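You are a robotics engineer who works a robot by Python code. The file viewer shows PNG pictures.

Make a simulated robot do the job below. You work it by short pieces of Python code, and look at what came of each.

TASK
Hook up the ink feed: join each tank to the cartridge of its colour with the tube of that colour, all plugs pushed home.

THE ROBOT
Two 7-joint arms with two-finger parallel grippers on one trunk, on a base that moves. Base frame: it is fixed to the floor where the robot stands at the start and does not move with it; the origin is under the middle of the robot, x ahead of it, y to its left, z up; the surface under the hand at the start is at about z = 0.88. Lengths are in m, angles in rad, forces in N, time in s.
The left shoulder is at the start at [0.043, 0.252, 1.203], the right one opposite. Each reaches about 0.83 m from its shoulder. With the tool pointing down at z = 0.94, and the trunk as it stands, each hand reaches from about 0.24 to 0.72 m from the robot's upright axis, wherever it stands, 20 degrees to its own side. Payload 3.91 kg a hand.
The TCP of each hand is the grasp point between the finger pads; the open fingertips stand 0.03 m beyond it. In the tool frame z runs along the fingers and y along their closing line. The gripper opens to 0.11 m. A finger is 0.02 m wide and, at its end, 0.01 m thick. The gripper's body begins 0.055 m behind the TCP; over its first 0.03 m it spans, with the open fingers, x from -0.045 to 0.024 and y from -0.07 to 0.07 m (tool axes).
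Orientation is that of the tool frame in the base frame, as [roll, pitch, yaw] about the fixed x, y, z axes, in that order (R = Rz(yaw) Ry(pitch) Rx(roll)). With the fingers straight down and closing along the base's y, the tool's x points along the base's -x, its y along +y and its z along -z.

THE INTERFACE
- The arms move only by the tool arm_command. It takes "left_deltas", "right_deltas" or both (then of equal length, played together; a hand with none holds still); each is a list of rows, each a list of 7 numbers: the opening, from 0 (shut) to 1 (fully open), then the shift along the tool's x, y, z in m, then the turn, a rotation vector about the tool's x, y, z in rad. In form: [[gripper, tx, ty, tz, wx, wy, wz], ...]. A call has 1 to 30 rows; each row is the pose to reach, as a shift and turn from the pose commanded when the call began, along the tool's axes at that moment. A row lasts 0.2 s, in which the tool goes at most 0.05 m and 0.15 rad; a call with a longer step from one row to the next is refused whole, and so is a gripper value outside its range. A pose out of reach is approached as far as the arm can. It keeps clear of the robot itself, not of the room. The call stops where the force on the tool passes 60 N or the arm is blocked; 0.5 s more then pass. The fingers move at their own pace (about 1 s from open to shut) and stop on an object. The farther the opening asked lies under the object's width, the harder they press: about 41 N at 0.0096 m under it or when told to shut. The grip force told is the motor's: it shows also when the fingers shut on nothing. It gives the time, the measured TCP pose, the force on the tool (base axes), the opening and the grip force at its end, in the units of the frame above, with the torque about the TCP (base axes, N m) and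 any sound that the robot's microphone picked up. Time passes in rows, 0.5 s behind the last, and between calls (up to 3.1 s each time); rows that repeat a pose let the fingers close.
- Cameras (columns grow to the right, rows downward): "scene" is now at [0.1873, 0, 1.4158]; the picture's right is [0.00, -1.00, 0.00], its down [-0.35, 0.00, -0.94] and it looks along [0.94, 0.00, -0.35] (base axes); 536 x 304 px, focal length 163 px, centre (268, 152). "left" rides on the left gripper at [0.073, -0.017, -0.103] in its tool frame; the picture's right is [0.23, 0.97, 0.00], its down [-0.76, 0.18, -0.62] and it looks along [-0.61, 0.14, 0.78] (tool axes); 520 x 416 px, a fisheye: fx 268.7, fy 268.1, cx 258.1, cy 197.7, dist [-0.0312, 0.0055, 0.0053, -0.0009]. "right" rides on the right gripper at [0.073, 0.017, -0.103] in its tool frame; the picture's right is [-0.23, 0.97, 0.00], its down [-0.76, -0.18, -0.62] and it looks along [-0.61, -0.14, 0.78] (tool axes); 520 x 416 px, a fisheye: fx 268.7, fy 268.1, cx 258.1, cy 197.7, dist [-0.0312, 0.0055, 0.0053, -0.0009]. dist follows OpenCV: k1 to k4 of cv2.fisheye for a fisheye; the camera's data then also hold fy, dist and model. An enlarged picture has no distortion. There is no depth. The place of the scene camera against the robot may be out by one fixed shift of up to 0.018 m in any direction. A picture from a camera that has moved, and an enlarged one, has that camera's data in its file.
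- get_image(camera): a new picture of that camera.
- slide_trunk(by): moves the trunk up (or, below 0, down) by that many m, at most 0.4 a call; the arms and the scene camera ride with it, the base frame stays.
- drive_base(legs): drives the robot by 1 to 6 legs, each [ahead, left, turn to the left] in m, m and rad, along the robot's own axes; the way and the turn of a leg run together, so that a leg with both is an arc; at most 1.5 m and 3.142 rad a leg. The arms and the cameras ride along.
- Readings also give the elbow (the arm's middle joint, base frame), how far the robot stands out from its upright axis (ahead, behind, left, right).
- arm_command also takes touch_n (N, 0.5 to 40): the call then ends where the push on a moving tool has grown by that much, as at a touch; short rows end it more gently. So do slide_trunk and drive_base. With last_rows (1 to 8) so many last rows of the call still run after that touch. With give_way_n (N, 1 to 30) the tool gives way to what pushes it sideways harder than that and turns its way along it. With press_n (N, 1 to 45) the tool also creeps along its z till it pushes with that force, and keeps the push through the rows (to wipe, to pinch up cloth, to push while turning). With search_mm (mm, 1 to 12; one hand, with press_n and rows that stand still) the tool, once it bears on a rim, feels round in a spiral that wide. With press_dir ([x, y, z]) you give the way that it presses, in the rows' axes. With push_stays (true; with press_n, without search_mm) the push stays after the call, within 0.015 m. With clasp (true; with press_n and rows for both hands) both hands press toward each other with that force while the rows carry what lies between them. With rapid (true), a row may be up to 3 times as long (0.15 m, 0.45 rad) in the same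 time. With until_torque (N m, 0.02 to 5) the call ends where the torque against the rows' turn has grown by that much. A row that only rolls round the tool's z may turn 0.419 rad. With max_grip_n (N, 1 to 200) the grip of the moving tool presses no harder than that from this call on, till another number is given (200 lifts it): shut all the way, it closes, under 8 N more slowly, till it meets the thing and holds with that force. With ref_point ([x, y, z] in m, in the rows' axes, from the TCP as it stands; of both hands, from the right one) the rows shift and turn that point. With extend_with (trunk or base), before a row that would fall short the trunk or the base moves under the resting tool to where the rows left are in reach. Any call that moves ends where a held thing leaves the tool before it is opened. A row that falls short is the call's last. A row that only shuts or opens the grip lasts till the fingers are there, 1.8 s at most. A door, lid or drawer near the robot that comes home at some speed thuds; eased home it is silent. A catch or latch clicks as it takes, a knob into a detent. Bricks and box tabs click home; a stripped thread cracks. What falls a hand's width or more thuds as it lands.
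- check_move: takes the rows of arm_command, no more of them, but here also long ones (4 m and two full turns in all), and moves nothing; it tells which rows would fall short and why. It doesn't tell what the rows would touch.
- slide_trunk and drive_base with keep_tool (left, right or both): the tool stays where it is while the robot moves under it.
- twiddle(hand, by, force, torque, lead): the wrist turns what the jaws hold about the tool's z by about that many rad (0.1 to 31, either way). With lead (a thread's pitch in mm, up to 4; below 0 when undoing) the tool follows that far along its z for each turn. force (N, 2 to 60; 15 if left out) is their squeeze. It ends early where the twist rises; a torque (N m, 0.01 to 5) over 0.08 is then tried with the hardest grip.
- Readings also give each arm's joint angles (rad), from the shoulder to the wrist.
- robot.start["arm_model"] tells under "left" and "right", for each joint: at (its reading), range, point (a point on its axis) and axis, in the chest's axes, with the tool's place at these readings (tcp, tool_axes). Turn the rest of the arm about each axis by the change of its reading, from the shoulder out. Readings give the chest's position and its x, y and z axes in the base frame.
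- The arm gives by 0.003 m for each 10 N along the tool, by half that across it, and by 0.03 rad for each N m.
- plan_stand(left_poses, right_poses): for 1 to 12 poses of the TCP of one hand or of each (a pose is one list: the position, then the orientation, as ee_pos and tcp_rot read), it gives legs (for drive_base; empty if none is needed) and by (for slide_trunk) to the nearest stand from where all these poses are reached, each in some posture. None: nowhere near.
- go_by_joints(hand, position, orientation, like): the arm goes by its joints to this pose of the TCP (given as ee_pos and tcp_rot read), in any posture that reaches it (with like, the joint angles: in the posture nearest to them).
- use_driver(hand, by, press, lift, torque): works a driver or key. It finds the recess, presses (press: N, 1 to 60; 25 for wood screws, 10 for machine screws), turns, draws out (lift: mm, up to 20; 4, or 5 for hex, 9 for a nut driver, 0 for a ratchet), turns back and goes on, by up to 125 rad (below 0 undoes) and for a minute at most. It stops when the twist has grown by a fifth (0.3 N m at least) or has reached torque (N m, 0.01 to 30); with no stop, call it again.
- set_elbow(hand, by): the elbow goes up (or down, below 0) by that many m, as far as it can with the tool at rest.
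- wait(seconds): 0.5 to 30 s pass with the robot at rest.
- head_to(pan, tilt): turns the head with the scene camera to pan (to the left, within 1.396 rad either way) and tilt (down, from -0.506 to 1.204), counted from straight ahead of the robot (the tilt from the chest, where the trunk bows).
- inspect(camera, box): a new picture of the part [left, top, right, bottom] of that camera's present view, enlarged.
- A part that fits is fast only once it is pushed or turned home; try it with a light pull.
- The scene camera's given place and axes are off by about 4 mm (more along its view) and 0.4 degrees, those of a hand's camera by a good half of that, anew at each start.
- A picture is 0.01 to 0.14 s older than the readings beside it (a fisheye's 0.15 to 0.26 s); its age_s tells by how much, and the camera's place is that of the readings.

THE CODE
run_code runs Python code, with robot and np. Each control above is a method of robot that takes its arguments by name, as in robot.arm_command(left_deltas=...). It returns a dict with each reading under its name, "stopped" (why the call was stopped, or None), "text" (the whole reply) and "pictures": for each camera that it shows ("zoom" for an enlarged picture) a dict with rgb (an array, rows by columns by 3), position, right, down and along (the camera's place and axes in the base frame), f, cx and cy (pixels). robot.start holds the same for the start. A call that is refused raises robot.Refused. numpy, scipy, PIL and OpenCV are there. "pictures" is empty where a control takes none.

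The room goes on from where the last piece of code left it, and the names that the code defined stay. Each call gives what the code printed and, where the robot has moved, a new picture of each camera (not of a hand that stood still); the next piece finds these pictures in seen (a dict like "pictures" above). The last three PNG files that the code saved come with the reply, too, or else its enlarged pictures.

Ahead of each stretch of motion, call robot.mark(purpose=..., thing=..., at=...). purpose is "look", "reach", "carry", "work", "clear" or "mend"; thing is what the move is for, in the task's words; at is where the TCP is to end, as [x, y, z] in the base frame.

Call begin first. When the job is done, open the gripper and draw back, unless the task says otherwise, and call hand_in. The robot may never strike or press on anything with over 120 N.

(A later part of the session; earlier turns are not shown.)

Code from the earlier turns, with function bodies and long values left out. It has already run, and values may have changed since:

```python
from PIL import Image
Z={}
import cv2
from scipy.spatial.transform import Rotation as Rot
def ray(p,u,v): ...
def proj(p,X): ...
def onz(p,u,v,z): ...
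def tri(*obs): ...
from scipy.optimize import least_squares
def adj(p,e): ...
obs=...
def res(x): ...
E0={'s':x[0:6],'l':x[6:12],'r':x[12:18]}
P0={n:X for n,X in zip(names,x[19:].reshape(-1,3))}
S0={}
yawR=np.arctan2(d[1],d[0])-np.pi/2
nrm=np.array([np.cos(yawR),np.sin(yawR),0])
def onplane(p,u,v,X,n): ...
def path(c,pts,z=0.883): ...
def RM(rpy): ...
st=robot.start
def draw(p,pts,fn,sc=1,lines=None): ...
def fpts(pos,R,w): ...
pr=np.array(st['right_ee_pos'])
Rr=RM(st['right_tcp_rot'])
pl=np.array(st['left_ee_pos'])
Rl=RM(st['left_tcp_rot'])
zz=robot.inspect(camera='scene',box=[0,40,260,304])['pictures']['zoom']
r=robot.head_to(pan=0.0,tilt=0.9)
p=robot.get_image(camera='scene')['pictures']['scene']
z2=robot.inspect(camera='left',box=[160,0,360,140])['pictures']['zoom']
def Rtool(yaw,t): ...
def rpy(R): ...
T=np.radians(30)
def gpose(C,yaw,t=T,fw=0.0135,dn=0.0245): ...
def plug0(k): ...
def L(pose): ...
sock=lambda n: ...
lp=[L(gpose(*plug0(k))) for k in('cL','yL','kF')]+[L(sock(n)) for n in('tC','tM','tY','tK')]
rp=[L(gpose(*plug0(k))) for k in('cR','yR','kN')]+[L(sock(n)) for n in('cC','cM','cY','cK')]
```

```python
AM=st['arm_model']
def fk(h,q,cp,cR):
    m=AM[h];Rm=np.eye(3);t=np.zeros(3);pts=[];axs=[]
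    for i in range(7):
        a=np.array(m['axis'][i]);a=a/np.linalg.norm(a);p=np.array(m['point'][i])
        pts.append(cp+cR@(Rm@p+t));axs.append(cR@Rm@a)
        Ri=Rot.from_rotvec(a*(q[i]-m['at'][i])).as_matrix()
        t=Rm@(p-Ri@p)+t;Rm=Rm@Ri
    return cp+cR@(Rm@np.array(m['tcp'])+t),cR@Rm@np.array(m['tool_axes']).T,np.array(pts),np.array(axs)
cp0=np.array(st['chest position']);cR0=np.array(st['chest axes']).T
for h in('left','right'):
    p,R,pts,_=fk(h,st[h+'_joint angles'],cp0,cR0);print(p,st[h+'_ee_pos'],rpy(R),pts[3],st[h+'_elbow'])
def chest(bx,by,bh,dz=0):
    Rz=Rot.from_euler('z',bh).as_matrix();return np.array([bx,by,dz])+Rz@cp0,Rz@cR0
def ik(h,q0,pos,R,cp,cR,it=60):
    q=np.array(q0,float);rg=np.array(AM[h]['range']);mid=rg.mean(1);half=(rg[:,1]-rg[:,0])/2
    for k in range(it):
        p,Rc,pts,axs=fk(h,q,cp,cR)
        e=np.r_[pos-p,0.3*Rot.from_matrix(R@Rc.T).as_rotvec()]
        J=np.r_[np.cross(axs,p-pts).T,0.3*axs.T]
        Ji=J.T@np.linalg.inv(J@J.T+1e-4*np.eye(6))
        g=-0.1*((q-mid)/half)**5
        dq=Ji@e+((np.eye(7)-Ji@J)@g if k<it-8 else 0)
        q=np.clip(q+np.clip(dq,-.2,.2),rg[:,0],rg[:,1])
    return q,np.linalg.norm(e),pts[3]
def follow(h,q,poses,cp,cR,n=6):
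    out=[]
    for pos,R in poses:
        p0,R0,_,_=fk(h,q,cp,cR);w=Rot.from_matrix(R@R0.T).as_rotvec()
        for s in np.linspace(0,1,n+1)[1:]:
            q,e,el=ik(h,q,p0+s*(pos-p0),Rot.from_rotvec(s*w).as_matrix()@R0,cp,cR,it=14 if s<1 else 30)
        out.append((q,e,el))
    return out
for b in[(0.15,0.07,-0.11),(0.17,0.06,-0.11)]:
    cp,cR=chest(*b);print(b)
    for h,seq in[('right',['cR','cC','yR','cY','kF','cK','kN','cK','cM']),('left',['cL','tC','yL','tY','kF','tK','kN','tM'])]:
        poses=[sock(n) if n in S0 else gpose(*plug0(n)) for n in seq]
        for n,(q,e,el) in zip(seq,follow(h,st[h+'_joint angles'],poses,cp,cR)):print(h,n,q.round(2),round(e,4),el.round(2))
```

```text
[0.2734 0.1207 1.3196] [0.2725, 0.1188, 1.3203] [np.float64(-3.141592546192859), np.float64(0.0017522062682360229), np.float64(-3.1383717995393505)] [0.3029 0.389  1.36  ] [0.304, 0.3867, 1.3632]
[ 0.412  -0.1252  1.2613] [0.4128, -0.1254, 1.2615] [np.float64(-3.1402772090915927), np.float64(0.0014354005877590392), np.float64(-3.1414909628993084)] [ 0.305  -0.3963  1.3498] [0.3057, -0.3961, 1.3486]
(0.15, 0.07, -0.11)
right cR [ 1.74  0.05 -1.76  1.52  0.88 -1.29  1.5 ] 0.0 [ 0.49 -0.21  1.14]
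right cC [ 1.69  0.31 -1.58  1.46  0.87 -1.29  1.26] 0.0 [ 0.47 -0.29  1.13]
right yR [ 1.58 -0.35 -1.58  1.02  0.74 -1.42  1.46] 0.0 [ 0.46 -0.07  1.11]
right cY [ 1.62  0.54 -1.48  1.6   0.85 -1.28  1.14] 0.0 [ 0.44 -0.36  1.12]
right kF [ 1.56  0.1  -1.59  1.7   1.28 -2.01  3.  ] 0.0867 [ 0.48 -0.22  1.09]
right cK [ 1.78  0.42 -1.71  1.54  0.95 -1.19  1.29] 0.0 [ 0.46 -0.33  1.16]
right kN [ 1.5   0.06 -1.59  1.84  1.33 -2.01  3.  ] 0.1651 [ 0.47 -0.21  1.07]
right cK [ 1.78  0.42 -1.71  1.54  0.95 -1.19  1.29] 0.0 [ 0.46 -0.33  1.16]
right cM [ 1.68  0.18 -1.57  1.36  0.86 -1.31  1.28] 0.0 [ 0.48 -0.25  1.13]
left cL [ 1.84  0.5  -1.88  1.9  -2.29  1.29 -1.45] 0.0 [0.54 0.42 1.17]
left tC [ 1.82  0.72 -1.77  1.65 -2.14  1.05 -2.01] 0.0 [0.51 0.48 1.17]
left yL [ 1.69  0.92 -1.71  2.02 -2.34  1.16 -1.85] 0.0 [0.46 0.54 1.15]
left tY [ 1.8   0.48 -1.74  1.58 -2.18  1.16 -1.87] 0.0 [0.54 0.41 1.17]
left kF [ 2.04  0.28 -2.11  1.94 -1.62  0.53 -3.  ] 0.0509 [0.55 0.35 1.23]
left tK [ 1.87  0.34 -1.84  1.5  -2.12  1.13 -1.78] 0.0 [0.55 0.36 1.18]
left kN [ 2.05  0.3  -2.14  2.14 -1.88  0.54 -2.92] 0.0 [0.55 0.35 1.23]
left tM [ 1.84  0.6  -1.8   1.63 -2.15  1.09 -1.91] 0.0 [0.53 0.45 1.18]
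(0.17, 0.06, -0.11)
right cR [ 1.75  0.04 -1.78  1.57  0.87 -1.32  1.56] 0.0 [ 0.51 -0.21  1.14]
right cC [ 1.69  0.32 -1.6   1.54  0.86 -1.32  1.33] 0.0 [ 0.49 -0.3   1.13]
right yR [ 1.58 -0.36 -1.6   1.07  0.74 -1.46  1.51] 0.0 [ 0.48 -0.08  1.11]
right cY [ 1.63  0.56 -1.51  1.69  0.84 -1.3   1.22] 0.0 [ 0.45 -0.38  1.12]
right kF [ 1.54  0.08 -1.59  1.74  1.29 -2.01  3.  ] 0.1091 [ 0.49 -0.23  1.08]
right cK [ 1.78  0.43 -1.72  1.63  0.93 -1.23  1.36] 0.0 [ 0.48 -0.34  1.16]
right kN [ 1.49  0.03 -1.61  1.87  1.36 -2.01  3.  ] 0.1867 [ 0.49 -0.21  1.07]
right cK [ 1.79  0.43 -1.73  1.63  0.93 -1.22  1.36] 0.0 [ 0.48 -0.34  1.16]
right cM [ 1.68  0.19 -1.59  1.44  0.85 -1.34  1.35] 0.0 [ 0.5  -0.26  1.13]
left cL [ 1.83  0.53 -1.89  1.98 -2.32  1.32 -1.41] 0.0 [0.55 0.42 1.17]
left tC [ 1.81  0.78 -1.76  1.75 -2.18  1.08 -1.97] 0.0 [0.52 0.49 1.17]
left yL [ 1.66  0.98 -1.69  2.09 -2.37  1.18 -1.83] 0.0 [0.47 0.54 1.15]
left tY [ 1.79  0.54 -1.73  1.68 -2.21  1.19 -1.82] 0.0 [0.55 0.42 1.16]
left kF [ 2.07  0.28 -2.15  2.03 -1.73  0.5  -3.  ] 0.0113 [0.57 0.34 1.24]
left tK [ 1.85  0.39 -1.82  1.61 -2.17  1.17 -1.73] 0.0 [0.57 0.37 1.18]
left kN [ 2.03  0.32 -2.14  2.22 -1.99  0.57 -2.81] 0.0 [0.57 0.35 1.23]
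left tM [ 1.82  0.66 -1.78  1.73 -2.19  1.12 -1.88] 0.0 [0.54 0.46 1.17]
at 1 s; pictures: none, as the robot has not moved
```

```python
state=dict(r)
def cur(h):return np.array(state[h+'_ee_pos']),RM(state[h+'_tcp_rot'])
def row(g,p0,R0,p,R):
    return [float(g)]+[float(v) for v in R0.T@(p-p0)]+[float(v) for v in Rot.from_matrix(R0.T@R).as_rotvec()]
def tostand(pose,b):
    Rz=Rot.from_euler('z',b[2]).as_matrix();return Rz.T@(pose[0]-[b[0],b[1],0]),Rz.T@pose[1]
def up(pose,dz):return pose[0]+[0,0,dz],pose[1]
def chk(h,poses,b=(0,0,0)):
    p0,R0=cur(h);rows=[row(0.4,p0,R0,*tostand(p,b)) for p in poses]
    return robot.check_move(**{h+'_deltas':rows})['text']
def PS(n):return sock(n) if n in S0 else gpose(*plug0(n))
for b in[(0.16,0.08,-0.11),(0.16,0.11,-0.11),(0.15,0.08,0)]:
    print(b)
    for h,seq in[('right',['cR','cC','yR','cY','cK','cM']),('left',['cL','tC','yL','tY','kF','tK','kN','cK','tM'])]:
        print(h,chk(h,[PS(n) for n in seq],b))
```

```text
(0.16, 0.08, -0.11)
right every row is in reach
left left hand would fall short: row 5 (row 5: joint 7 at its end (1 is at the shoulder); short by 0.009 m and 0.052 rad; another posture of the arm reaches the last pose; with extend_with the robot looks for a place from which the rows are in reach)
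(0.16, 0.11, -0.11)
right every row is in reach
left left hand would fall short: row 8 (row 8: the arm would meet the robot's body; short by 0.014 m and 0.087 rad; another posture of the arm reaches the last pose; with extend_with the robot looks for a place from which the rows are in reach)
(0.15, 0.08, 0)
right every row is in reach
left left hand would fall short: row 5, 6, 8 (row 5: joint 7 at its end (1 is at the shoulder); short by 0.047 m and 0.279 rad; another posture of the arm reaches the last pose; with extend_with the robot looks for a place from which the rows are in reach)
at 1 s; pictures: scene
```

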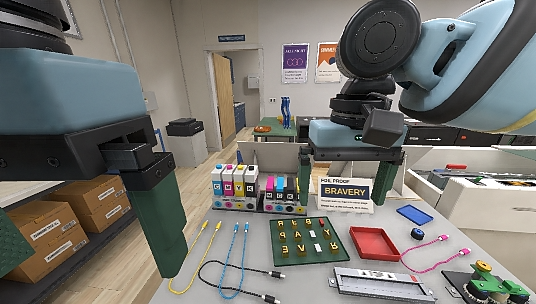

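```python
for b in[(0.16,0.085,-0.17),(0.17,0.08,-0.16),(0.16,0.09,-0.22)]:
    print(b)
    for h,seq in[('right',['cR','cC','yR','cY','cK','cM']),('left',['cL','tC','yL','tY','kF','tK','kN','cK','tM'])]:
        print(h,chk(h,[PS(n) for n in seq],b))
for b in[(0.14,-0.45,-0.3),(0.14,-0.42,-0.5),(0.14,-0.38,-0.7),(0.14,-0.5,-0.5)]:
    print(b)
    mid=(np.array([0.55,-0.55,1.1]),Rtool(b[2],T))
    for h,seq in[('right',['m2']),('left',['m1'])]:
        print(h,chk(h,[mid]+[PS(n) for n in seq],b))
```

```text
(0.16, 0.085, -0.17)
right right hand would fall short: row 3 (row 3: the arm would meet the robot's body; short by 0.032 m and 0.0 rad; another posture of the arm reaches the last pose; with extend_with the robot looks for a place from which the rows are in reach)
left every row is in reach
(0.17, 0.08, -0.16)
right right hand would fall short: row 3 (row 3: the arm would meet the robot's body; short by 0.034 m and 0.0 rad; another posture of the arm reaches the last pose; with extend_with the robot looks for a place from which the rows are in reach)
left every row is in reach
(0.16, 0.09, -0.22)
right right hand would fall short: row 3 (row 3: the arm would meet the robot's body; short by 0.052 m and 0.0 rad; another posture of the arm reaches the last pose; with extend_with the robot looks for a place from which the rows are in reach)
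left every row is in reach
(0.14, -0.45, -0.3)
right every row is in reach
left every row is in reach
(0.14, -0.42, -0.5)
right every row is in reach
left every row is in reach
(0.14, -0.38, -0.7)
right every row is in reach
left every row is in reach
(0.14, -0.5, -0.5)
right right hand would fall short: row 1, 2 (row 1: the arm would meet the other arm; short by 0.102 m and 0.175 rad; another posture of the arm reaches the last pose; with extend_with the robot looks for a place from which the rows are in reach)
left every row is in reach
at 1 s; pictures: scene
```

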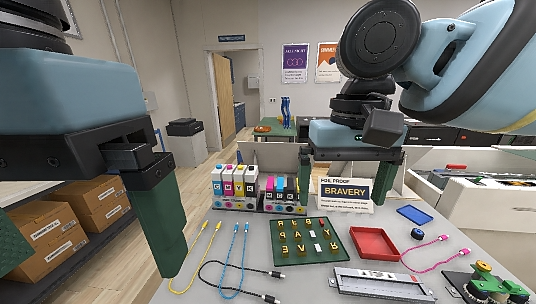

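```python
from scipy.interpolate import BSpline
G={'left':1.0,'right':1.0}
def upd(r,show=True):
    global state
    state=dict(r)
    if show:
        for h in('left','right'):
            print(h,np.array(r[h+'_ee_pos']),'rot',np.array(r[h+'_tcp_rot']),'F',r[h+'_contact_force'],'w',r[h+'_width'],'grip',r[h+'_finger_force'],'q',np.round(r[h+'_joint angles'],2))
        extra=[l for l in r['text'].split('\n') if not l.startswith(('left_','right_','chest','trunk travel','stands out','head pan'))]
        print('stopped:',r['stopped'],'|',' | '.join(extra))
    return r
def curve(h,way):
    p0,R0=cur(h)
    C=np.array([np.r_[p0,0,0,0]]+[np.r_[p,Rot.from_matrix(R0.T@R).as_rotvec()] for p,R in way])
    k=min(2,len(C)-1);kn=np.r_[[0]*k,np.linspace(0,1,len(C)-k+1),[1]*k]
    D=BSpline(kn,C,k)(np.linspace(0,1,400))
    return p0,R0,D
def plan(h,way,v=0.04,w=0.12):
    p0,R0,D=curve(h,way)
    ds=np.maximum(np.linalg.norm(np.diff(D[:,:3],axis=0),axis=1)/v,np.linalg.norm(np.diff(D[:,3:],axis=0),axis=1)/w)+1e-9
    return p0,R0,D,np.r_[0,np.cumsum(ds)]
def prof(n):
    a=max(1,min(3,n//3));vv=np.array([min(1,(i+1)/(a+1),(n-i)/(a+1)) for i in range(n)]);return np.cumsum(vv)/vv.sum(),vv.sum()
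def mkrows(ways,g=None,v=0.04,w=0.12):
    g=g or {};PL={h:plan(h,ways[h],v,w) for h in ways};need=max(p[3][-1] for p in PL.values())
    n=1
    while prof(n)[1]<need:n+=1
    s=prof(n)[0];out={}
    for h,(p0,R0,D,S) in PL.items():
        rows=[]
        for si in s:
            d=np.array([np.interp(si*S[-1],S,D[:,j]) for j in range(6)])
            gg=g.get(h,G[h])
            if callable(gg):gg=gg(si)
            rows.append([float(gg)]+[float(a) for a in R0.T@(d[:3]-p0)]+[float(a) for a in d[3:]])
        out[h+'_deltas']=rows
    return out
def go(ways,g=None,v=0.04,w=0.12,dry=False,**kw):
    rows=mkrows(ways,g,v,w)
    c=robot.check_move(**rows)['text']
    if dry or 'every row is in reach' not in c:
        print('CHECK',len(next(iter(rows.values()))),c);return None
    r=robot.arm_command(**rows,**kw)
    for h in ways:G[h]=rows[h+'_deltas'][-1][0]
    return upd(r)
robot.mark(purpose='reach',thing='cyan tube plug',at=[float(v) for v in PS('cR')[0]])
r=upd(robot.drive_base(legs=[[0.155,0.094,-0.112]]))
def back(pose,d):return pose[0]-d*pose[1][:,2],pose[1]
preR=back(PS('cR'),0.07)
waitL=(np.array([0.60,0.36,1.10]),Rtool(yawR,T))
go({'right':[up(preR,0.08),preR],'left':[(np.array([0.52,0.36,1.28]),Rtool(yawR,0.2)),waitL]},g={'right':0.3,'left':0.3},dry=True)
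```

```text
left [0.4493 0.1758 1.3194] rot [-3.14  -0.001  3.035] F [-0.1, -0.7, 0.3] w 0.1099 grip 0.1 q [ 2.4   0.5  -1.05  1.96 -0.81  2.01 -1.38]
right [ 0.5604 -0.0846  1.2608] rot [ 3.141 -0.001  3.033] F [0.9, 0.7, 0.0] w 0.1099 grip 0.2 q [ 2.4   0.54 -1.45  1.72  2.07 -1.86  1.29]
stopped: None | clock: 3.0 | robot x, y, heading: [0.1612, 0.0847, -0.112]
CHECK 12 every row is in reach
at 3 s; pictures: scene, right, left
```

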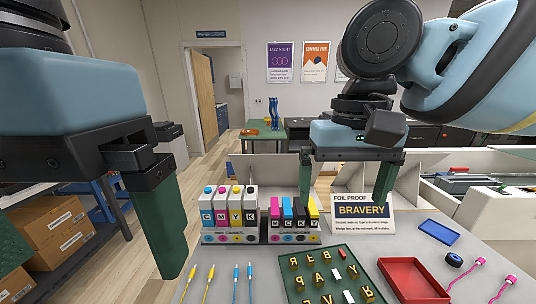

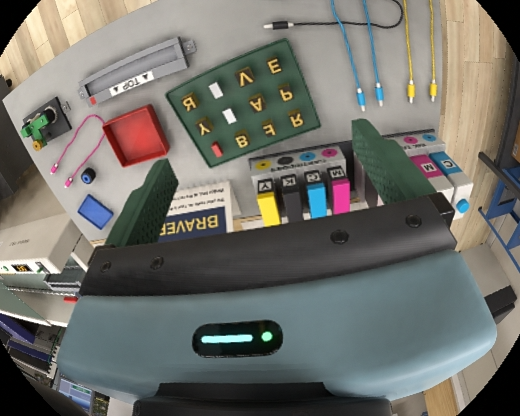

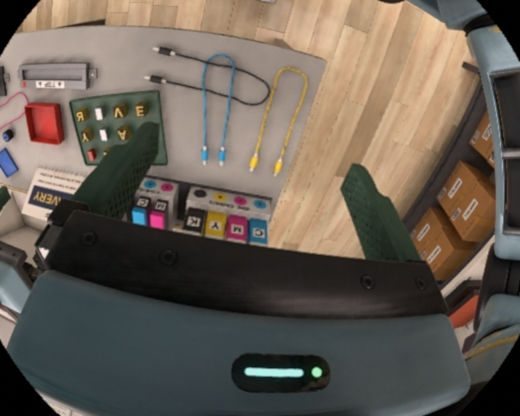

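```python
def getp(cam):return robot.get_image(camera=cam)['pictures'][cam]
def zoom(cam,X,rad,base=None):
    p=base or getp(cam);u=proj(p,X);s=max(12,p['f']*rad/np.linalg.norm(X-p['position']))
    H,W=p['rgb'].shape[:2]
    if cam=='scene':
        dd=(X-p['position'])@p['along'];s=max(8,p['f']*rad/dd)
    b=[max(0,u[0]-s),max(0,u[1]-s),min(W,u[0]+s),min(H,u[1]+s)]
    z=robot.inspect(camera=cam,box=[int(round(a)) for a in b])['pictures']['zoom'];z['cam']=cam;return z
for k in Z:Z[k]['cam']={'s':'scene','l':'left','r':'right'}[k[0]]
tc=(S0['tC']+S0['tK'])/2;cc=(S0['cM']+S0['cY'])/2
for c in('scene','left','right'):
    Z['1t'+c]=zoom(c,tc,0.11);Z['1c'+c]=zoom(c,cc,0.11);Z['1p'+c]=zoom(c,np.array([0.69,0.165,0.887]),0.12)
def sheet(ps,fn,h=520):
    ims=[cv2.resize(np.ascontiguousarray(p['rgb'] if isinstance(p,dict) else p),None,fx=1,fy=1) for p in ps]
    H=max(i.shape[0] for i in ims)
    Image.fromarray(np.hstack([np.pad(i,((0,H-i.shape[0]),(0,0),(0,0))) for i in ims])).save(fn)
for a,fn in zip('tcp','abc'):sheet([Z['1'+a+c] for c in('left','right','scene')],fn+'.png')
```

```text
at 3 s; pictures: a.png, b.png, c.png
```

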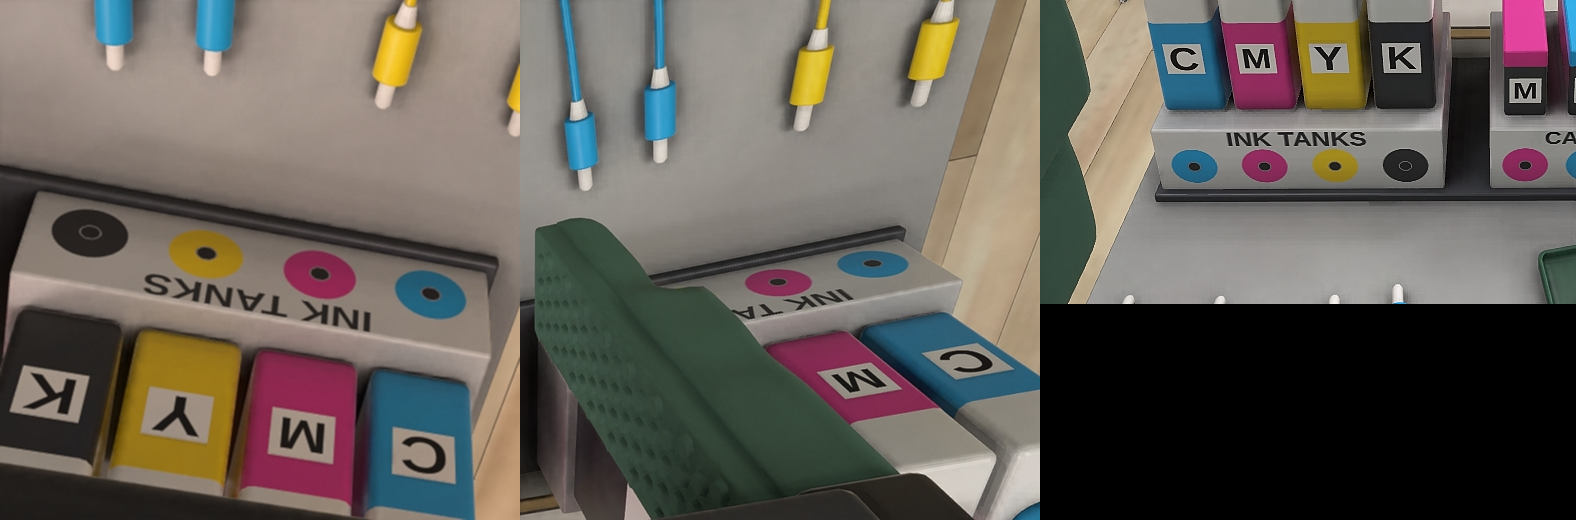

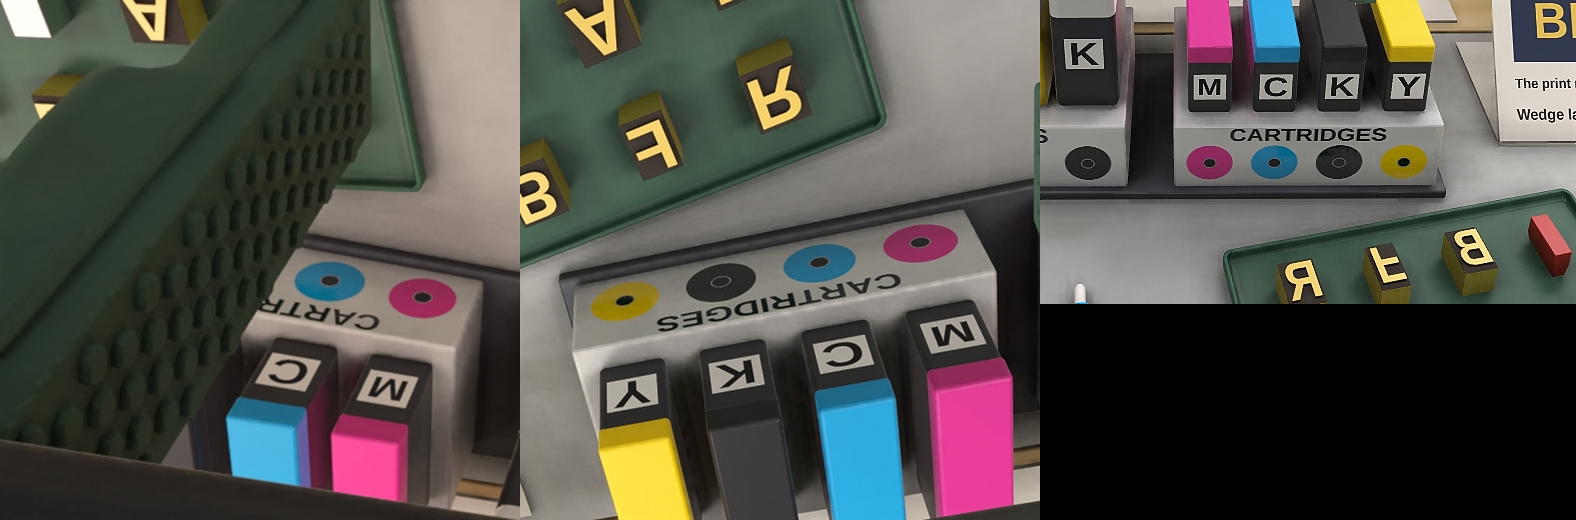

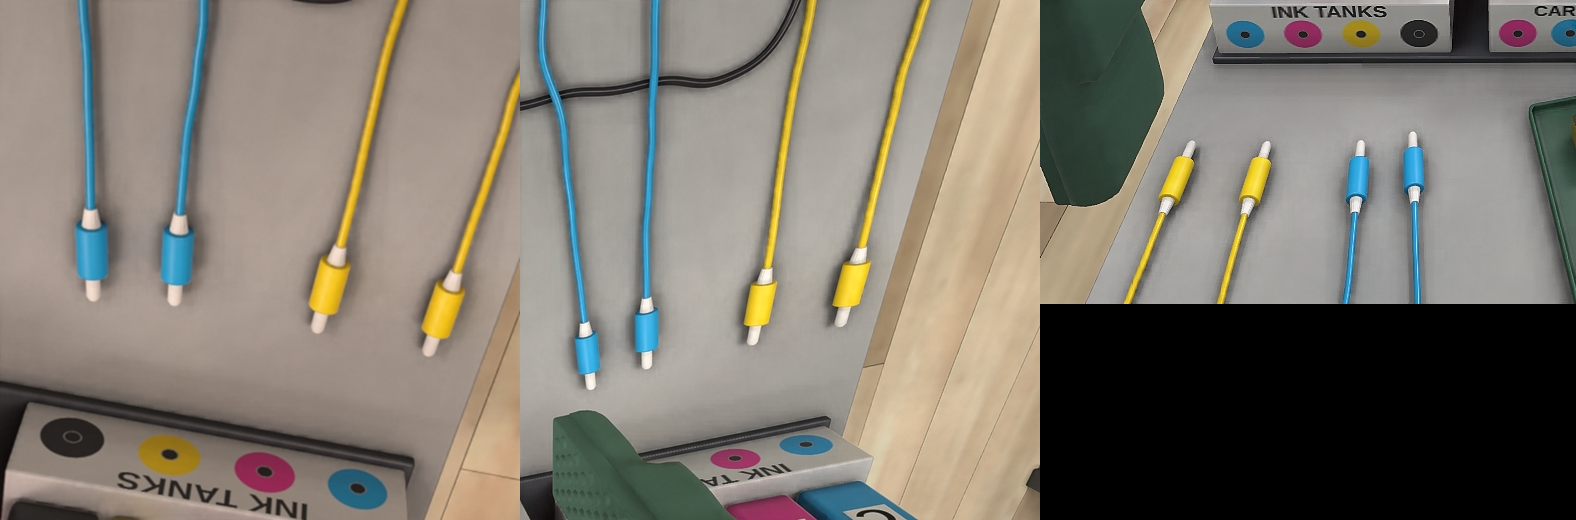

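```python
r=go({'right':[up(preR,0.08),preR],'left':[(np.array([0.52,0.36,1.28]),Rtool(yawR,0.2)),waitL]},g={'right':0.3,'left':0.3})
Z['2p']=zoom('right',plug0('cR')[0]+[0,0.02,0],0.05)
Z['2t']=zoom('right',tc,0.11);Z['2c']=zoom('right',cc,0.11)
Z['2lp']=zoom('left',np.array([0.69,0.21,0.887]),0.08);Z['2lt']=zoom('left',tc,0.11)
sheet([Z['2p'],Z['2t'],Z['2c']],'a.png');sheet([Z['2lp'],Z['2lt']],'b.png')
```

```text
left [0.5988 0.3599 1.099 ] rot [3.135 0.524 3.026] F [-0.2, -1.0, -0.5] w 0.0329 grip 0.1 q [ 2.06  1.37 -1.49  2.43 -1.83  1.45 -2.08]
right [0.6357 0.0815 0.9691] rot [-3.138  0.529 -3.126] F [-0.3, 0.3, 0.4] w 0.0336 grip 0.1 q [ 2.04  0.1  -1.9   1.8   1.07 -1.27  1.73]
stopped: None | clock: 5.9 | left joints allow a turn about the tool's z of: [0.873, -5.061] | right joints allow a turn about the tool's z of: [2.269, -3.84] | robot x, y, heading: [0.1614, 0.0849, -0.112]
at 6 s; pictures: scene, right, left, a.png, b.png
```

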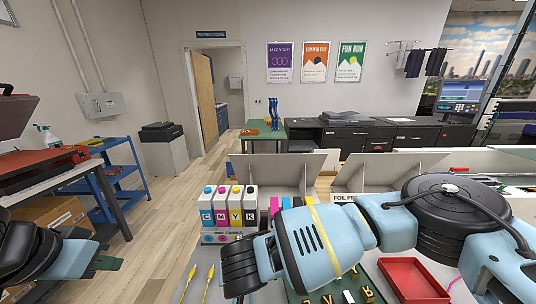

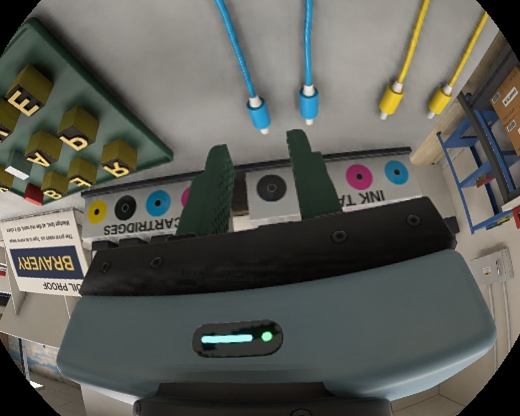

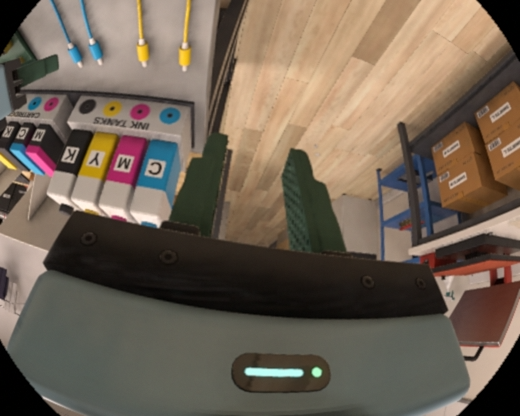

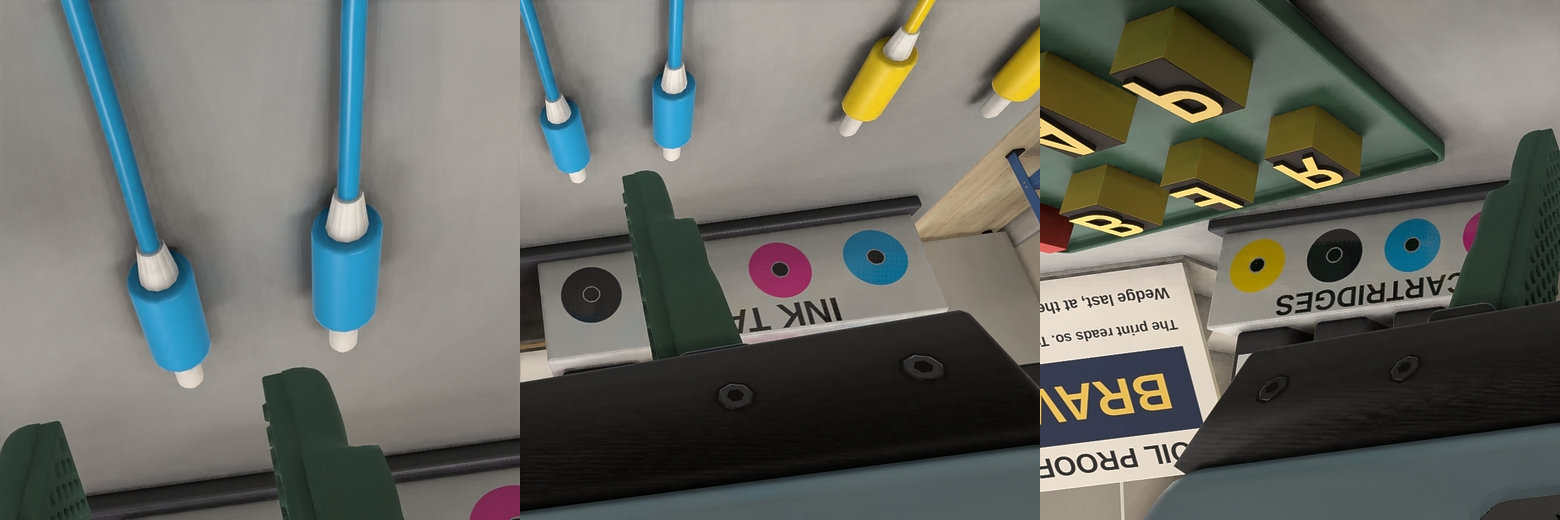

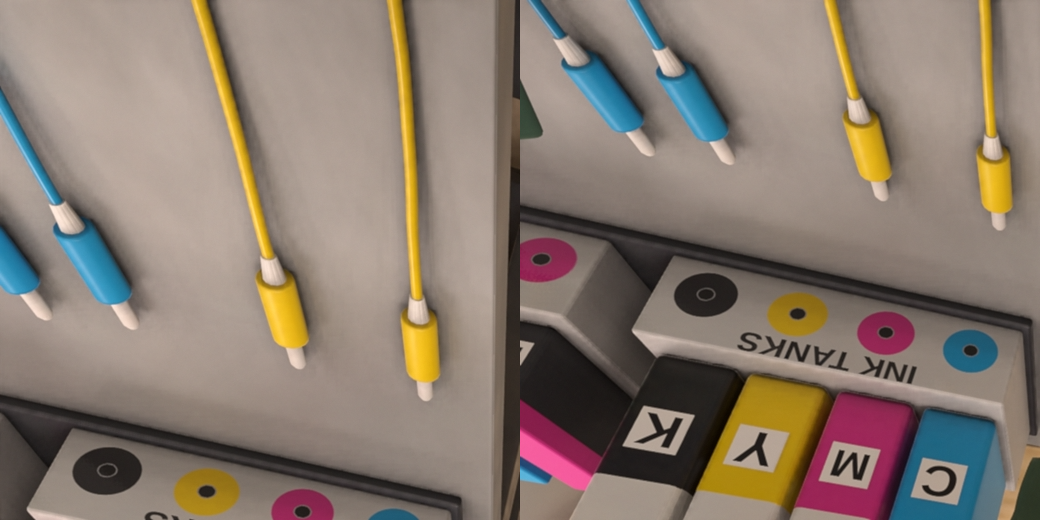

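```python
def projN(p,X):
    d=np.asarray(X)-p['position'];c=np.stack([d@p['right'],d@p['down'],d@p['along']],-1)
    if p.get('model')=='fisheye':
        r=np.hypot(c[...,0],c[...,1]);th=np.arctan2(r,c[...,2]);k=p['dist']
        td=th*(1+k[0]*th**2+k[1]*th**4+k[2]*th**6+k[3]*th**8)
        return np.stack([p['cx']+p['f']*td*c[...,0]/r,p['cy']+p['fy']*td*c[...,1]/r],-1)
    return np.stack([p['cx']+p['f']*c[...,0]/c[...,2],p['cy']+p['f']*c[...,1]/c[...,2]],-1)
def cadj(p,e):
    Rc=np.c_[p['right'],p['down'],p['along']];q=dict(p)
    q['position']=p['position']+Rc@e[:3];R2=Rc@Rot.from_rotvec(e[3:]).as_matrix()
    q['right'],q['down'],q['along']=R2.T;return q
EC={}
for c,k in(('scene','s_tank'),('left','l_p'),('right','r_k')):
    Rc=np.c_[Z[k]['right'],Z[k]['down'],Z[k]['along']];e=E0[c[0]];EC[c]=np.r_[Rc.T@e[:3],Rc.T@e[3:]]
def A(p):return cadj(p,EC[p['cam']])
def ortho(p,X,a,b,half,res):
    g=np.arange(-half,half+res/2,res);U,V=np.meshgrid(g,g)
    uv=projN(p,X+U[...,None]*a+V[...,None]*b).astype(np.float32)
    return cv2.remap(np.ascontiguousarray(p['rgb']),uv[...,0],uv[...,1],cv2.INTER_CUBIC),g
from scipy.ndimage import map_coordinates,gaussian_filter
def findsock(p,X,half=0.025):
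    q=A(p);a=np.array([nrm[1],-nrm[0],0]);b=np.array([0,0,-1.]);res=0.0002
    im,g=ortho(q,X,a,b,half,res);f=gaussian_filter(im.astype(float),(1,1,0))
    n=int(0.0075/res);yy,xx=np.mgrid[-n:n+1,-n:n+1]*res;rr=np.hypot(xx,yy)
    tpl=np.where(rr<0.0038,-1.,np.where(rr<0.0050,0.9,0.3)).astype(np.float32)
    v=f.max(2).astype(np.float32);m=cv2.matchTemplate(v,tpl,cv2.TM_CCOEFF_NORMED)
    c0=m.shape[0]//2;k=int(0.007/res);mm=m[c0-k:c0+k+1,c0-k:c0+k+1];j,i=np.unravel_index(mm.argmax(),mm.shape)
    c=np.array([i+c0-k+n,j+c0-k+n],float)
    th=np.linspace(0,2*np.pi,48,endpoint=False);rs=np.arange(0.0025,0.0062,0.0001)/res
    def cost(c):
        vals=map_coordinates(v,[c[1]+rs[:,None]*np.sin(th),c[0]+rs[:,None]*np.cos(th)],order=1)
        return (vals[:,:24]-vals[:,24:]).ravel()
    c=least_squares(cost,c).x
    Y=X+(-half+c[0]*res)*a+(-half+c[1]*res)*b
    im=im.copy();cv2.circle(im,(int(round(c[0])),int(round(c[1]))),2,(255,0,0),-1)
    return projN(q,Y),im,mm.max()
OB=[] # (picture, name, uv)
tiles=[]
for k,ns in[('s_tank','tC tM tY tK'),('s_cart','cM cC cK cY'),('r_port','cM cC cK cY tK'),('1tleft','tC tM tY tK'),('1tright','tC tM'),('1tscene','tC tM tY tK'),('1cleft','cM cC'),('1cright','cM cC cK cY'),('1cscene','cM cC cK cY'),('2t','tC tM tK'),('2c','cC cK cY'),('2lt','tC tM tY tK cM')]:
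    for n in ns.split():
        uv,im,sc=findsock(Z[k],S0[n]);OB.append((Z[k],n,uv));tiles.append(cv2.resize(im,(150,150)))
while len(tiles)%9:tiles.append(tiles[0]*0)
Image.fromarray(np.vstack([np.hstack(tiles[i:i+9]) for i in range(0,len(tiles),9)])).save('a.png')
```

```text
at 6 s; pictures: a.png
```

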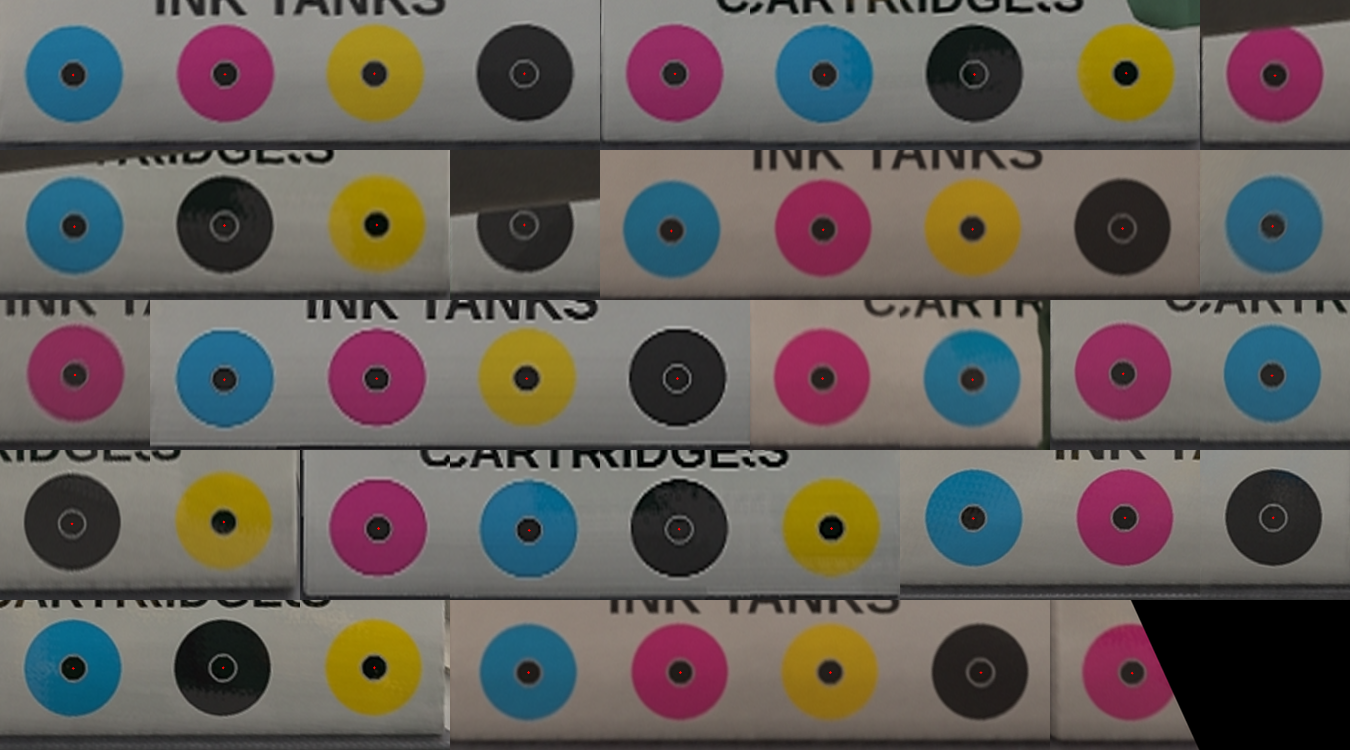

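```python
for n,o in obs.items():
    if n in S0 or n.endswith('tip') or n.endswith('b'):continue
    for c,u,v in o:OB.append((Z[c],n,np.array([u,v],float)))
SN=['tC','tM','tY','tK','cM','cC','cK','cY']
def sockmodel(s):
    a=np.array([np.sin(s[3]),-np.cos(s[3]),0]);off=[0,s[4],2*s[4],3*s[4]]+[3*s[4]+s[6]+i*s[5] for i in range(4)]
    return {n:s[:3]+a*o for n,o in zip(SN,off)}
SP=np.r_[S0['tC'],yawR,0.05,0.045,0.085]
PT={n:P0[n].copy() for n in P0}
def shot(p):return (p['cam'],)+tuple(np.round(p['position'],4))
def BA(show=True):
    global SP,S0,yawR,nrm,SH
    free=sorted({n for _,n,_ in OB if n not in SN});shots=sorted({shot(p) for p,_,_ in OB})
    cams=['scene','left','right'];ns=len(shots)
    grp={}
    for p,n,uv in OB:grp.setdefault(id(p),[p,[],[]]);grp[id(p)][1].append(n);grp[id(p)][2].append(uv)
    def res(x):
        E={c:x[6*i:6*i+6] for i,c in enumerate(cams)};X=sockmodel(x[18:25]);sh=x[25:25+6*ns].reshape(-1,6)
        X.update(zip(free,x[25+6*ns:].reshape(-1,3)));r=[]
        for p,nn,uvs in grp.values():
            q=cadj(p,E[p['cam']]+sh[shots.index(shot(p))]);XX=np.array([X[n] for n in nn])
            sg=np.array([0.6 if n in SN else 1.2 for n in nn])*max(1,p['f']/900)
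            r.append(((projN(q,XX)-np.array(uvs))/sg[:,None]).ravel())
        r+=[E['scene']/np.r_[[0.01]*3,[0.005]*3]]+[E[c]/np.r_[[0.002]*3,[0.003]*3] for c in cams[1:]]+[(sh/np.r_[[0.0005]*3,[0.0012]*3]).ravel()]
        return np.concatenate(r)
    x0=np.r_[np.concatenate([EC[c] for c in cams]),SP,np.zeros(6*ns),np.concatenate([PT[n] for n in free])]
    s=least_squares(res,x0,loss='soft_l1',f_scale=2,x_scale=0.001);x=s.x
    for i,c in enumerate(cams):EC[c]=x[6*i:6*i+6]
    SP=x[18:25];S0=sockmodel(SP);yawR=SP[3];nrm=np.array([np.cos(yawR),np.sin(yawR),0])
    SH=dict(zip(shots,x[25:25+6*ns].reshape(-1,6)))
    PT.update(zip(free,x[25+6*ns:].reshape(-1,3)))
    if show:
        sd=np.sqrt(np.diag(np.linalg.inv(s.jac.T@s.jac)))
        print('cost',s.cost,len(s.fun));print(EC);print('SP',SP,'sd',sd[18:25])
        for k,v in SH.items():print(k[0],np.array(k[1:]),(v*1000).round(1))
BA()
print(S0)
def mask(rgb,col):
    hsv=cv2.cvtColor(np.ascontiguousarray(rgb),cv2.COLOR_RGB2HSV).astype(int);H,S,V=hsv[...,0],hsv[...,1],hsv[...,2]
    if col=='c':return (H>90)&(H<112)&(S>110)&(V>45)
    if col=='y':return (H>17)&(H<33)&(S>150)&(V>70)
    if col=='m':return (H>152)&(H<176)&(S>110)&(V>45)
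    if col=='k':return (V<62)&(S<90)
def cyl(C,d,r,l,n=48):
    a=np.cross(d,[0,0,1.]);a/=np.linalg.norm(a);b=np.cross(a,d);th=np.linspace(0,2*np.pi,n,endpoint=False)
    ring=r*(np.cos(th)[:,None]*a+np.sin(th)[:,None]*b)
    return np.r_[C+ring+d*l/2,C+ring-d*l/2]
def dvec(yaw,pitch=0):return np.array([np.cos(yaw)*np.cos(pitch),np.sin(yaw)*np.cos(pitch),np.sin(pitch)])
TH=np.linspace(0,2*np.pi,72,endpoint=False);DIRS=np.c_[np.cos(TH),np.sin(TH)]
def AS(p):return cadj(p,EC[p['cam']]+SH.get(shot(p),np.zeros(6)))
def blob(p,C,col):
    q=AS(p);u=projN(q,C);m=mask(p['rgb'],col).astype(np.uint8)
    px=np.linalg.norm(projN(q,C+0.0035*np.cross(C-q['position'],[0,0,1.])/np.linalg.norm(np.cross(C-q['position'],[0,0,1.])))-u)
    m=cv2.morphologyEx(m,cv2.MORPH_CLOSE,np.ones((3,3),np.uint8))
    k=max(3,int(px*0.5))|1
    m=cv2.morphologyEx(m,cv2.MORPH_OPEN,cv2.getStructuringElement(cv2.MORPH_ELLIPSE,(k,k)))
    n,lab,stt,cen=cv2.connectedComponentsWithStats(m)
    ok=[i for i in range(1,n) if stt[i,4]>6*px*px]
    i=min(ok,key=lambda i:np.linalg.norm(cen[i]-u));yy,xx=np.nonzero(lab==i)
    return (np.c_[xx,yy]@DIRS.T).max(0)+0.3,px
RB,LB=0.008,0.026
def fitplug(ps,C,yaw,col,z=None,shape=False,fn=None):
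    B=[blob(p,C,col) for p in ps];Q=[AS(p) for p in ps]
    def res(x):
        pts=cyl(x[:3],dvec(x[3]),x[4],x[5]);r=[((projN(q,pts)@DIRS.T).max(0)-s)/max(1,px/10) for q,(s,px) in zip(Q,B)]
        if z is not None:r.append([(x[2]-z)/0.00005])
        if not shape:r.append([(x[4]-RB)/1e-5,(x[5]-LB)/1e-5])
        return np.concatenate(r)
    s=least_squares(res,np.r_[C,yaw,RB,LB],loss='soft_l1',x_scale=[.001,.001,.001,.02,.001,.001]);x=s.x
    print('plug',x[:3],'yaw',round(np.degrees(x[3]),1),x[4:],'rms',np.sqrt(np.mean(s.fun**2)).round(2))
    if fn:sheet([overlay(p,x[:3],dvec(x[3]),x[4],x[5]) for p in ps],fn)
    return x[:3],x[3]
LN=0.016
def overlay(p,C,d,r=None,l=None):
    r=r or RB;l=l or LB
    q=AS(p);im=np.ascontiguousarray(p['rgb']).copy()
    for pts in(cyl(C,d,r,l),cyl(C+d*(l/2+LN/2),d,0.0038,LN)):
        h=cv2.convexHull((projN(q,pts)*16).astype(np.int32));cv2.polylines(im,[h],True,(255,0,0),1,cv2.LINE_AA,4)
    u=projN(q,np.array([C-d*0.06,C-d*0.02]));cv2.line(im,tuple(int(a) for a in u[0]),tuple(int(a) for a in u[1]),(255,0,0),1)
    return im
PL={}
PL['cR']=fitplug([Z['2p'],Z['2lt'],Z['1pscene'],Z['1pleft'],Z['1pright']],*plug0('cR'),'c',shape=True)
PL['cL']=fitplug([Z['2p'],Z['2lt'],Z['1pleft']],*plug0('cL'),'c',shape=True,fn='a.png')
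PL['yR']=fitplug([Z['2t'],Z['2lp'],Z['1pright']],*plug0('yR'),'y',shape=True,fn='b.png')
```

```text
cost 14.832404039707928 200
{'scene': array([ 0.0048,  0.0002,  0.0086,  0.0035, -0.001 ,  0.0059]), 'left': array([ 0.001 , -0.0018,  0.0024, -0.0003,  0.0028,  0.0007]), 'right': array([-0.001 ,  0.0017, -0.0058, -0.001 ,  0.0003, -0.0009])}
SP [ 0.7966  0.2255  0.9108 -0.1093  0.0498  0.045   0.0848] sd [0.0017 0.0016 0.0015 0.0023 0.0002 0.0001 0.0003]
left [0.2005 0.1031 1.4231] [ 0.1  0.1  0.  -0.5  0.3  0. ]
left [0.3745 0.166  1.4223] [-0.2 -0.1 -0.1  0.4 -0.9  0.1]
left [0.4824 0.3562 1.1524] [ 0.1 -0.1  0.2  0.1  0.9 -0. ]
right [ 0.3398 -0.1073  1.3641] [ 0.3  0.1  0.2 -0.5  0.7 -0.1]
right [ 0.4903 -0.0575  1.3634] [-0.2 -0.1 -0.2  0.4 -0.3  0.2]
right [0.5224 0.0981 1.021 ] [-0.1  0.  -0.2 -0.1 -0.4 -0.2]
scene [0.1873 0.     1.4158] [ 0.1 -0.  -0.2 -0.1  0.3  0.1]
scene [0.3496 0.0655 1.4122] [-0.1  0.   0.2  0.3 -0.3  0.1]
{'tC': array([0.7966, 0.2255, 0.9108]), 'tM': array([0.7912, 0.176 , 0.9108]), 'tY': array([0.7858, 0.1264, 0.9108]), 'tK': array([0.7803, 0.0769, 0.9108]), 'cM': array([ 0.7711, -0.0074,  0.9108]), 'cC': array([ 0.7662, -0.0522,  0.9108]), 'cK': array([ 0.7613, -0.0969,  0.9108]), 'cY': array([ 0.7564, -0.1416,  0.9108])}
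plug [0.685  0.0833 0.8861] yaw 1.0 [0.0074 0.0242] rms 0.87
plug [0.6826 0.1238 0.8863] yaw -1.1 [0.0074 0.0242] rms 0.8
plug [0.6901 0.1981 0.8864] yaw -7.2 [0.0073 0.0244] rms 0.91
at 6 s; pictures: a.png, b.png
```

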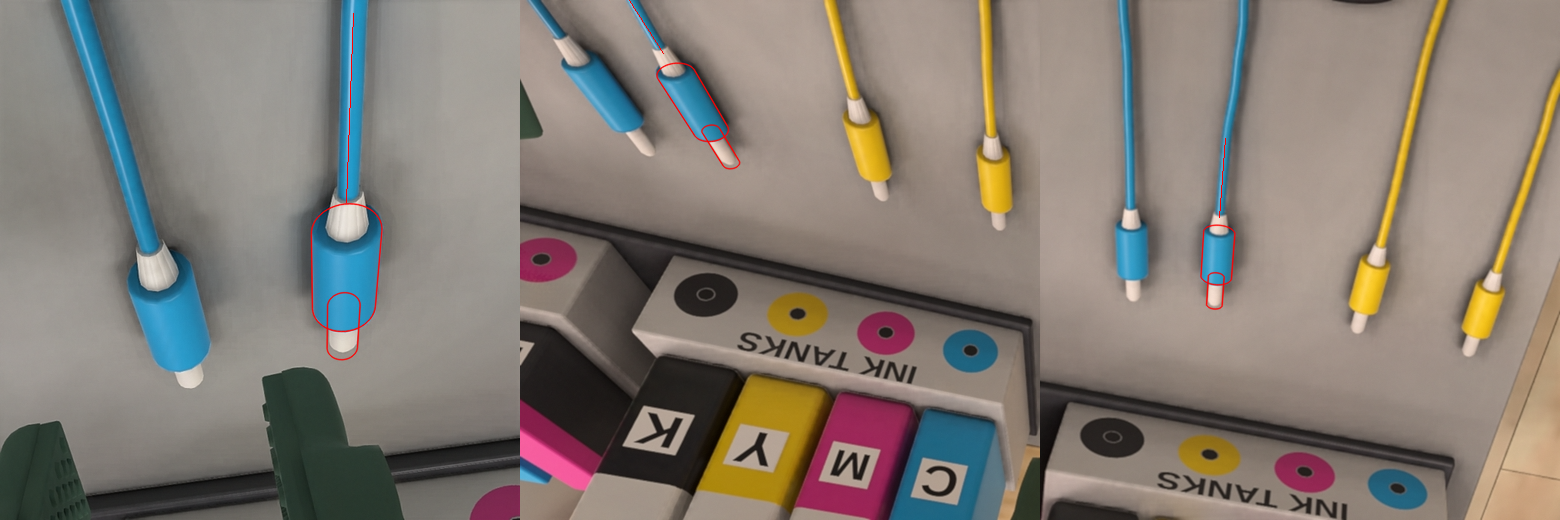

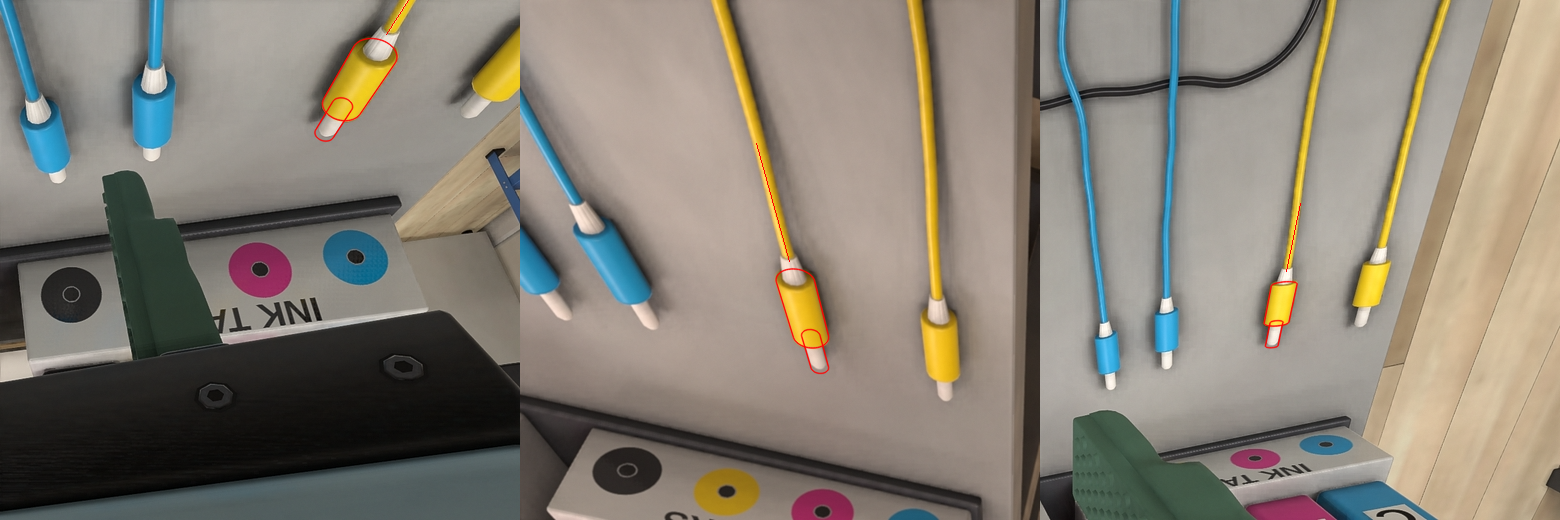

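```python
RB,LB,LN=0.0075,0.0245,0.015
ims=[]
for h in('right','left'):
    p,R=cur(h);z=zoom(h,p+R@[0,0,0.02],0.032);Z['f'+h]=z
    im=cv2.resize(np.ascontiguousarray(z['rgb']),None,fx=1.5,fy=1.5,interpolation=cv2.INTER_CUBIC)
    im=(255*(im/255.)**0.6).astype(np.uint8)
    for X in fpts(p,R,state[h+'_width']):
        u=(projN(A(z),X)+.5)*1.5-.5;cv2.circle(im,(int(round(u[0])),int(round(u[1]))),2,(255,0,0),-1)
        u=(projN(z,X)+.5)*1.5-.5;cv2.circle(im,(int(round(u[0])),int(round(u[1]))),2,(0,0,255),-1)
    ims.append(im)
    print(h,R.T@(z['position']-p),R.T@(A(z)['position']-p))
sheet(ims,'a.png')
```

```text
right [ 0.0714  0.018  -0.1019] [ 0.0738  0.0175 -0.1075]
left [ 0.073  -0.0164 -0.104 ] [ 0.0732 -0.0154 -0.101 ]
at 6 s; pictures: a.png
```

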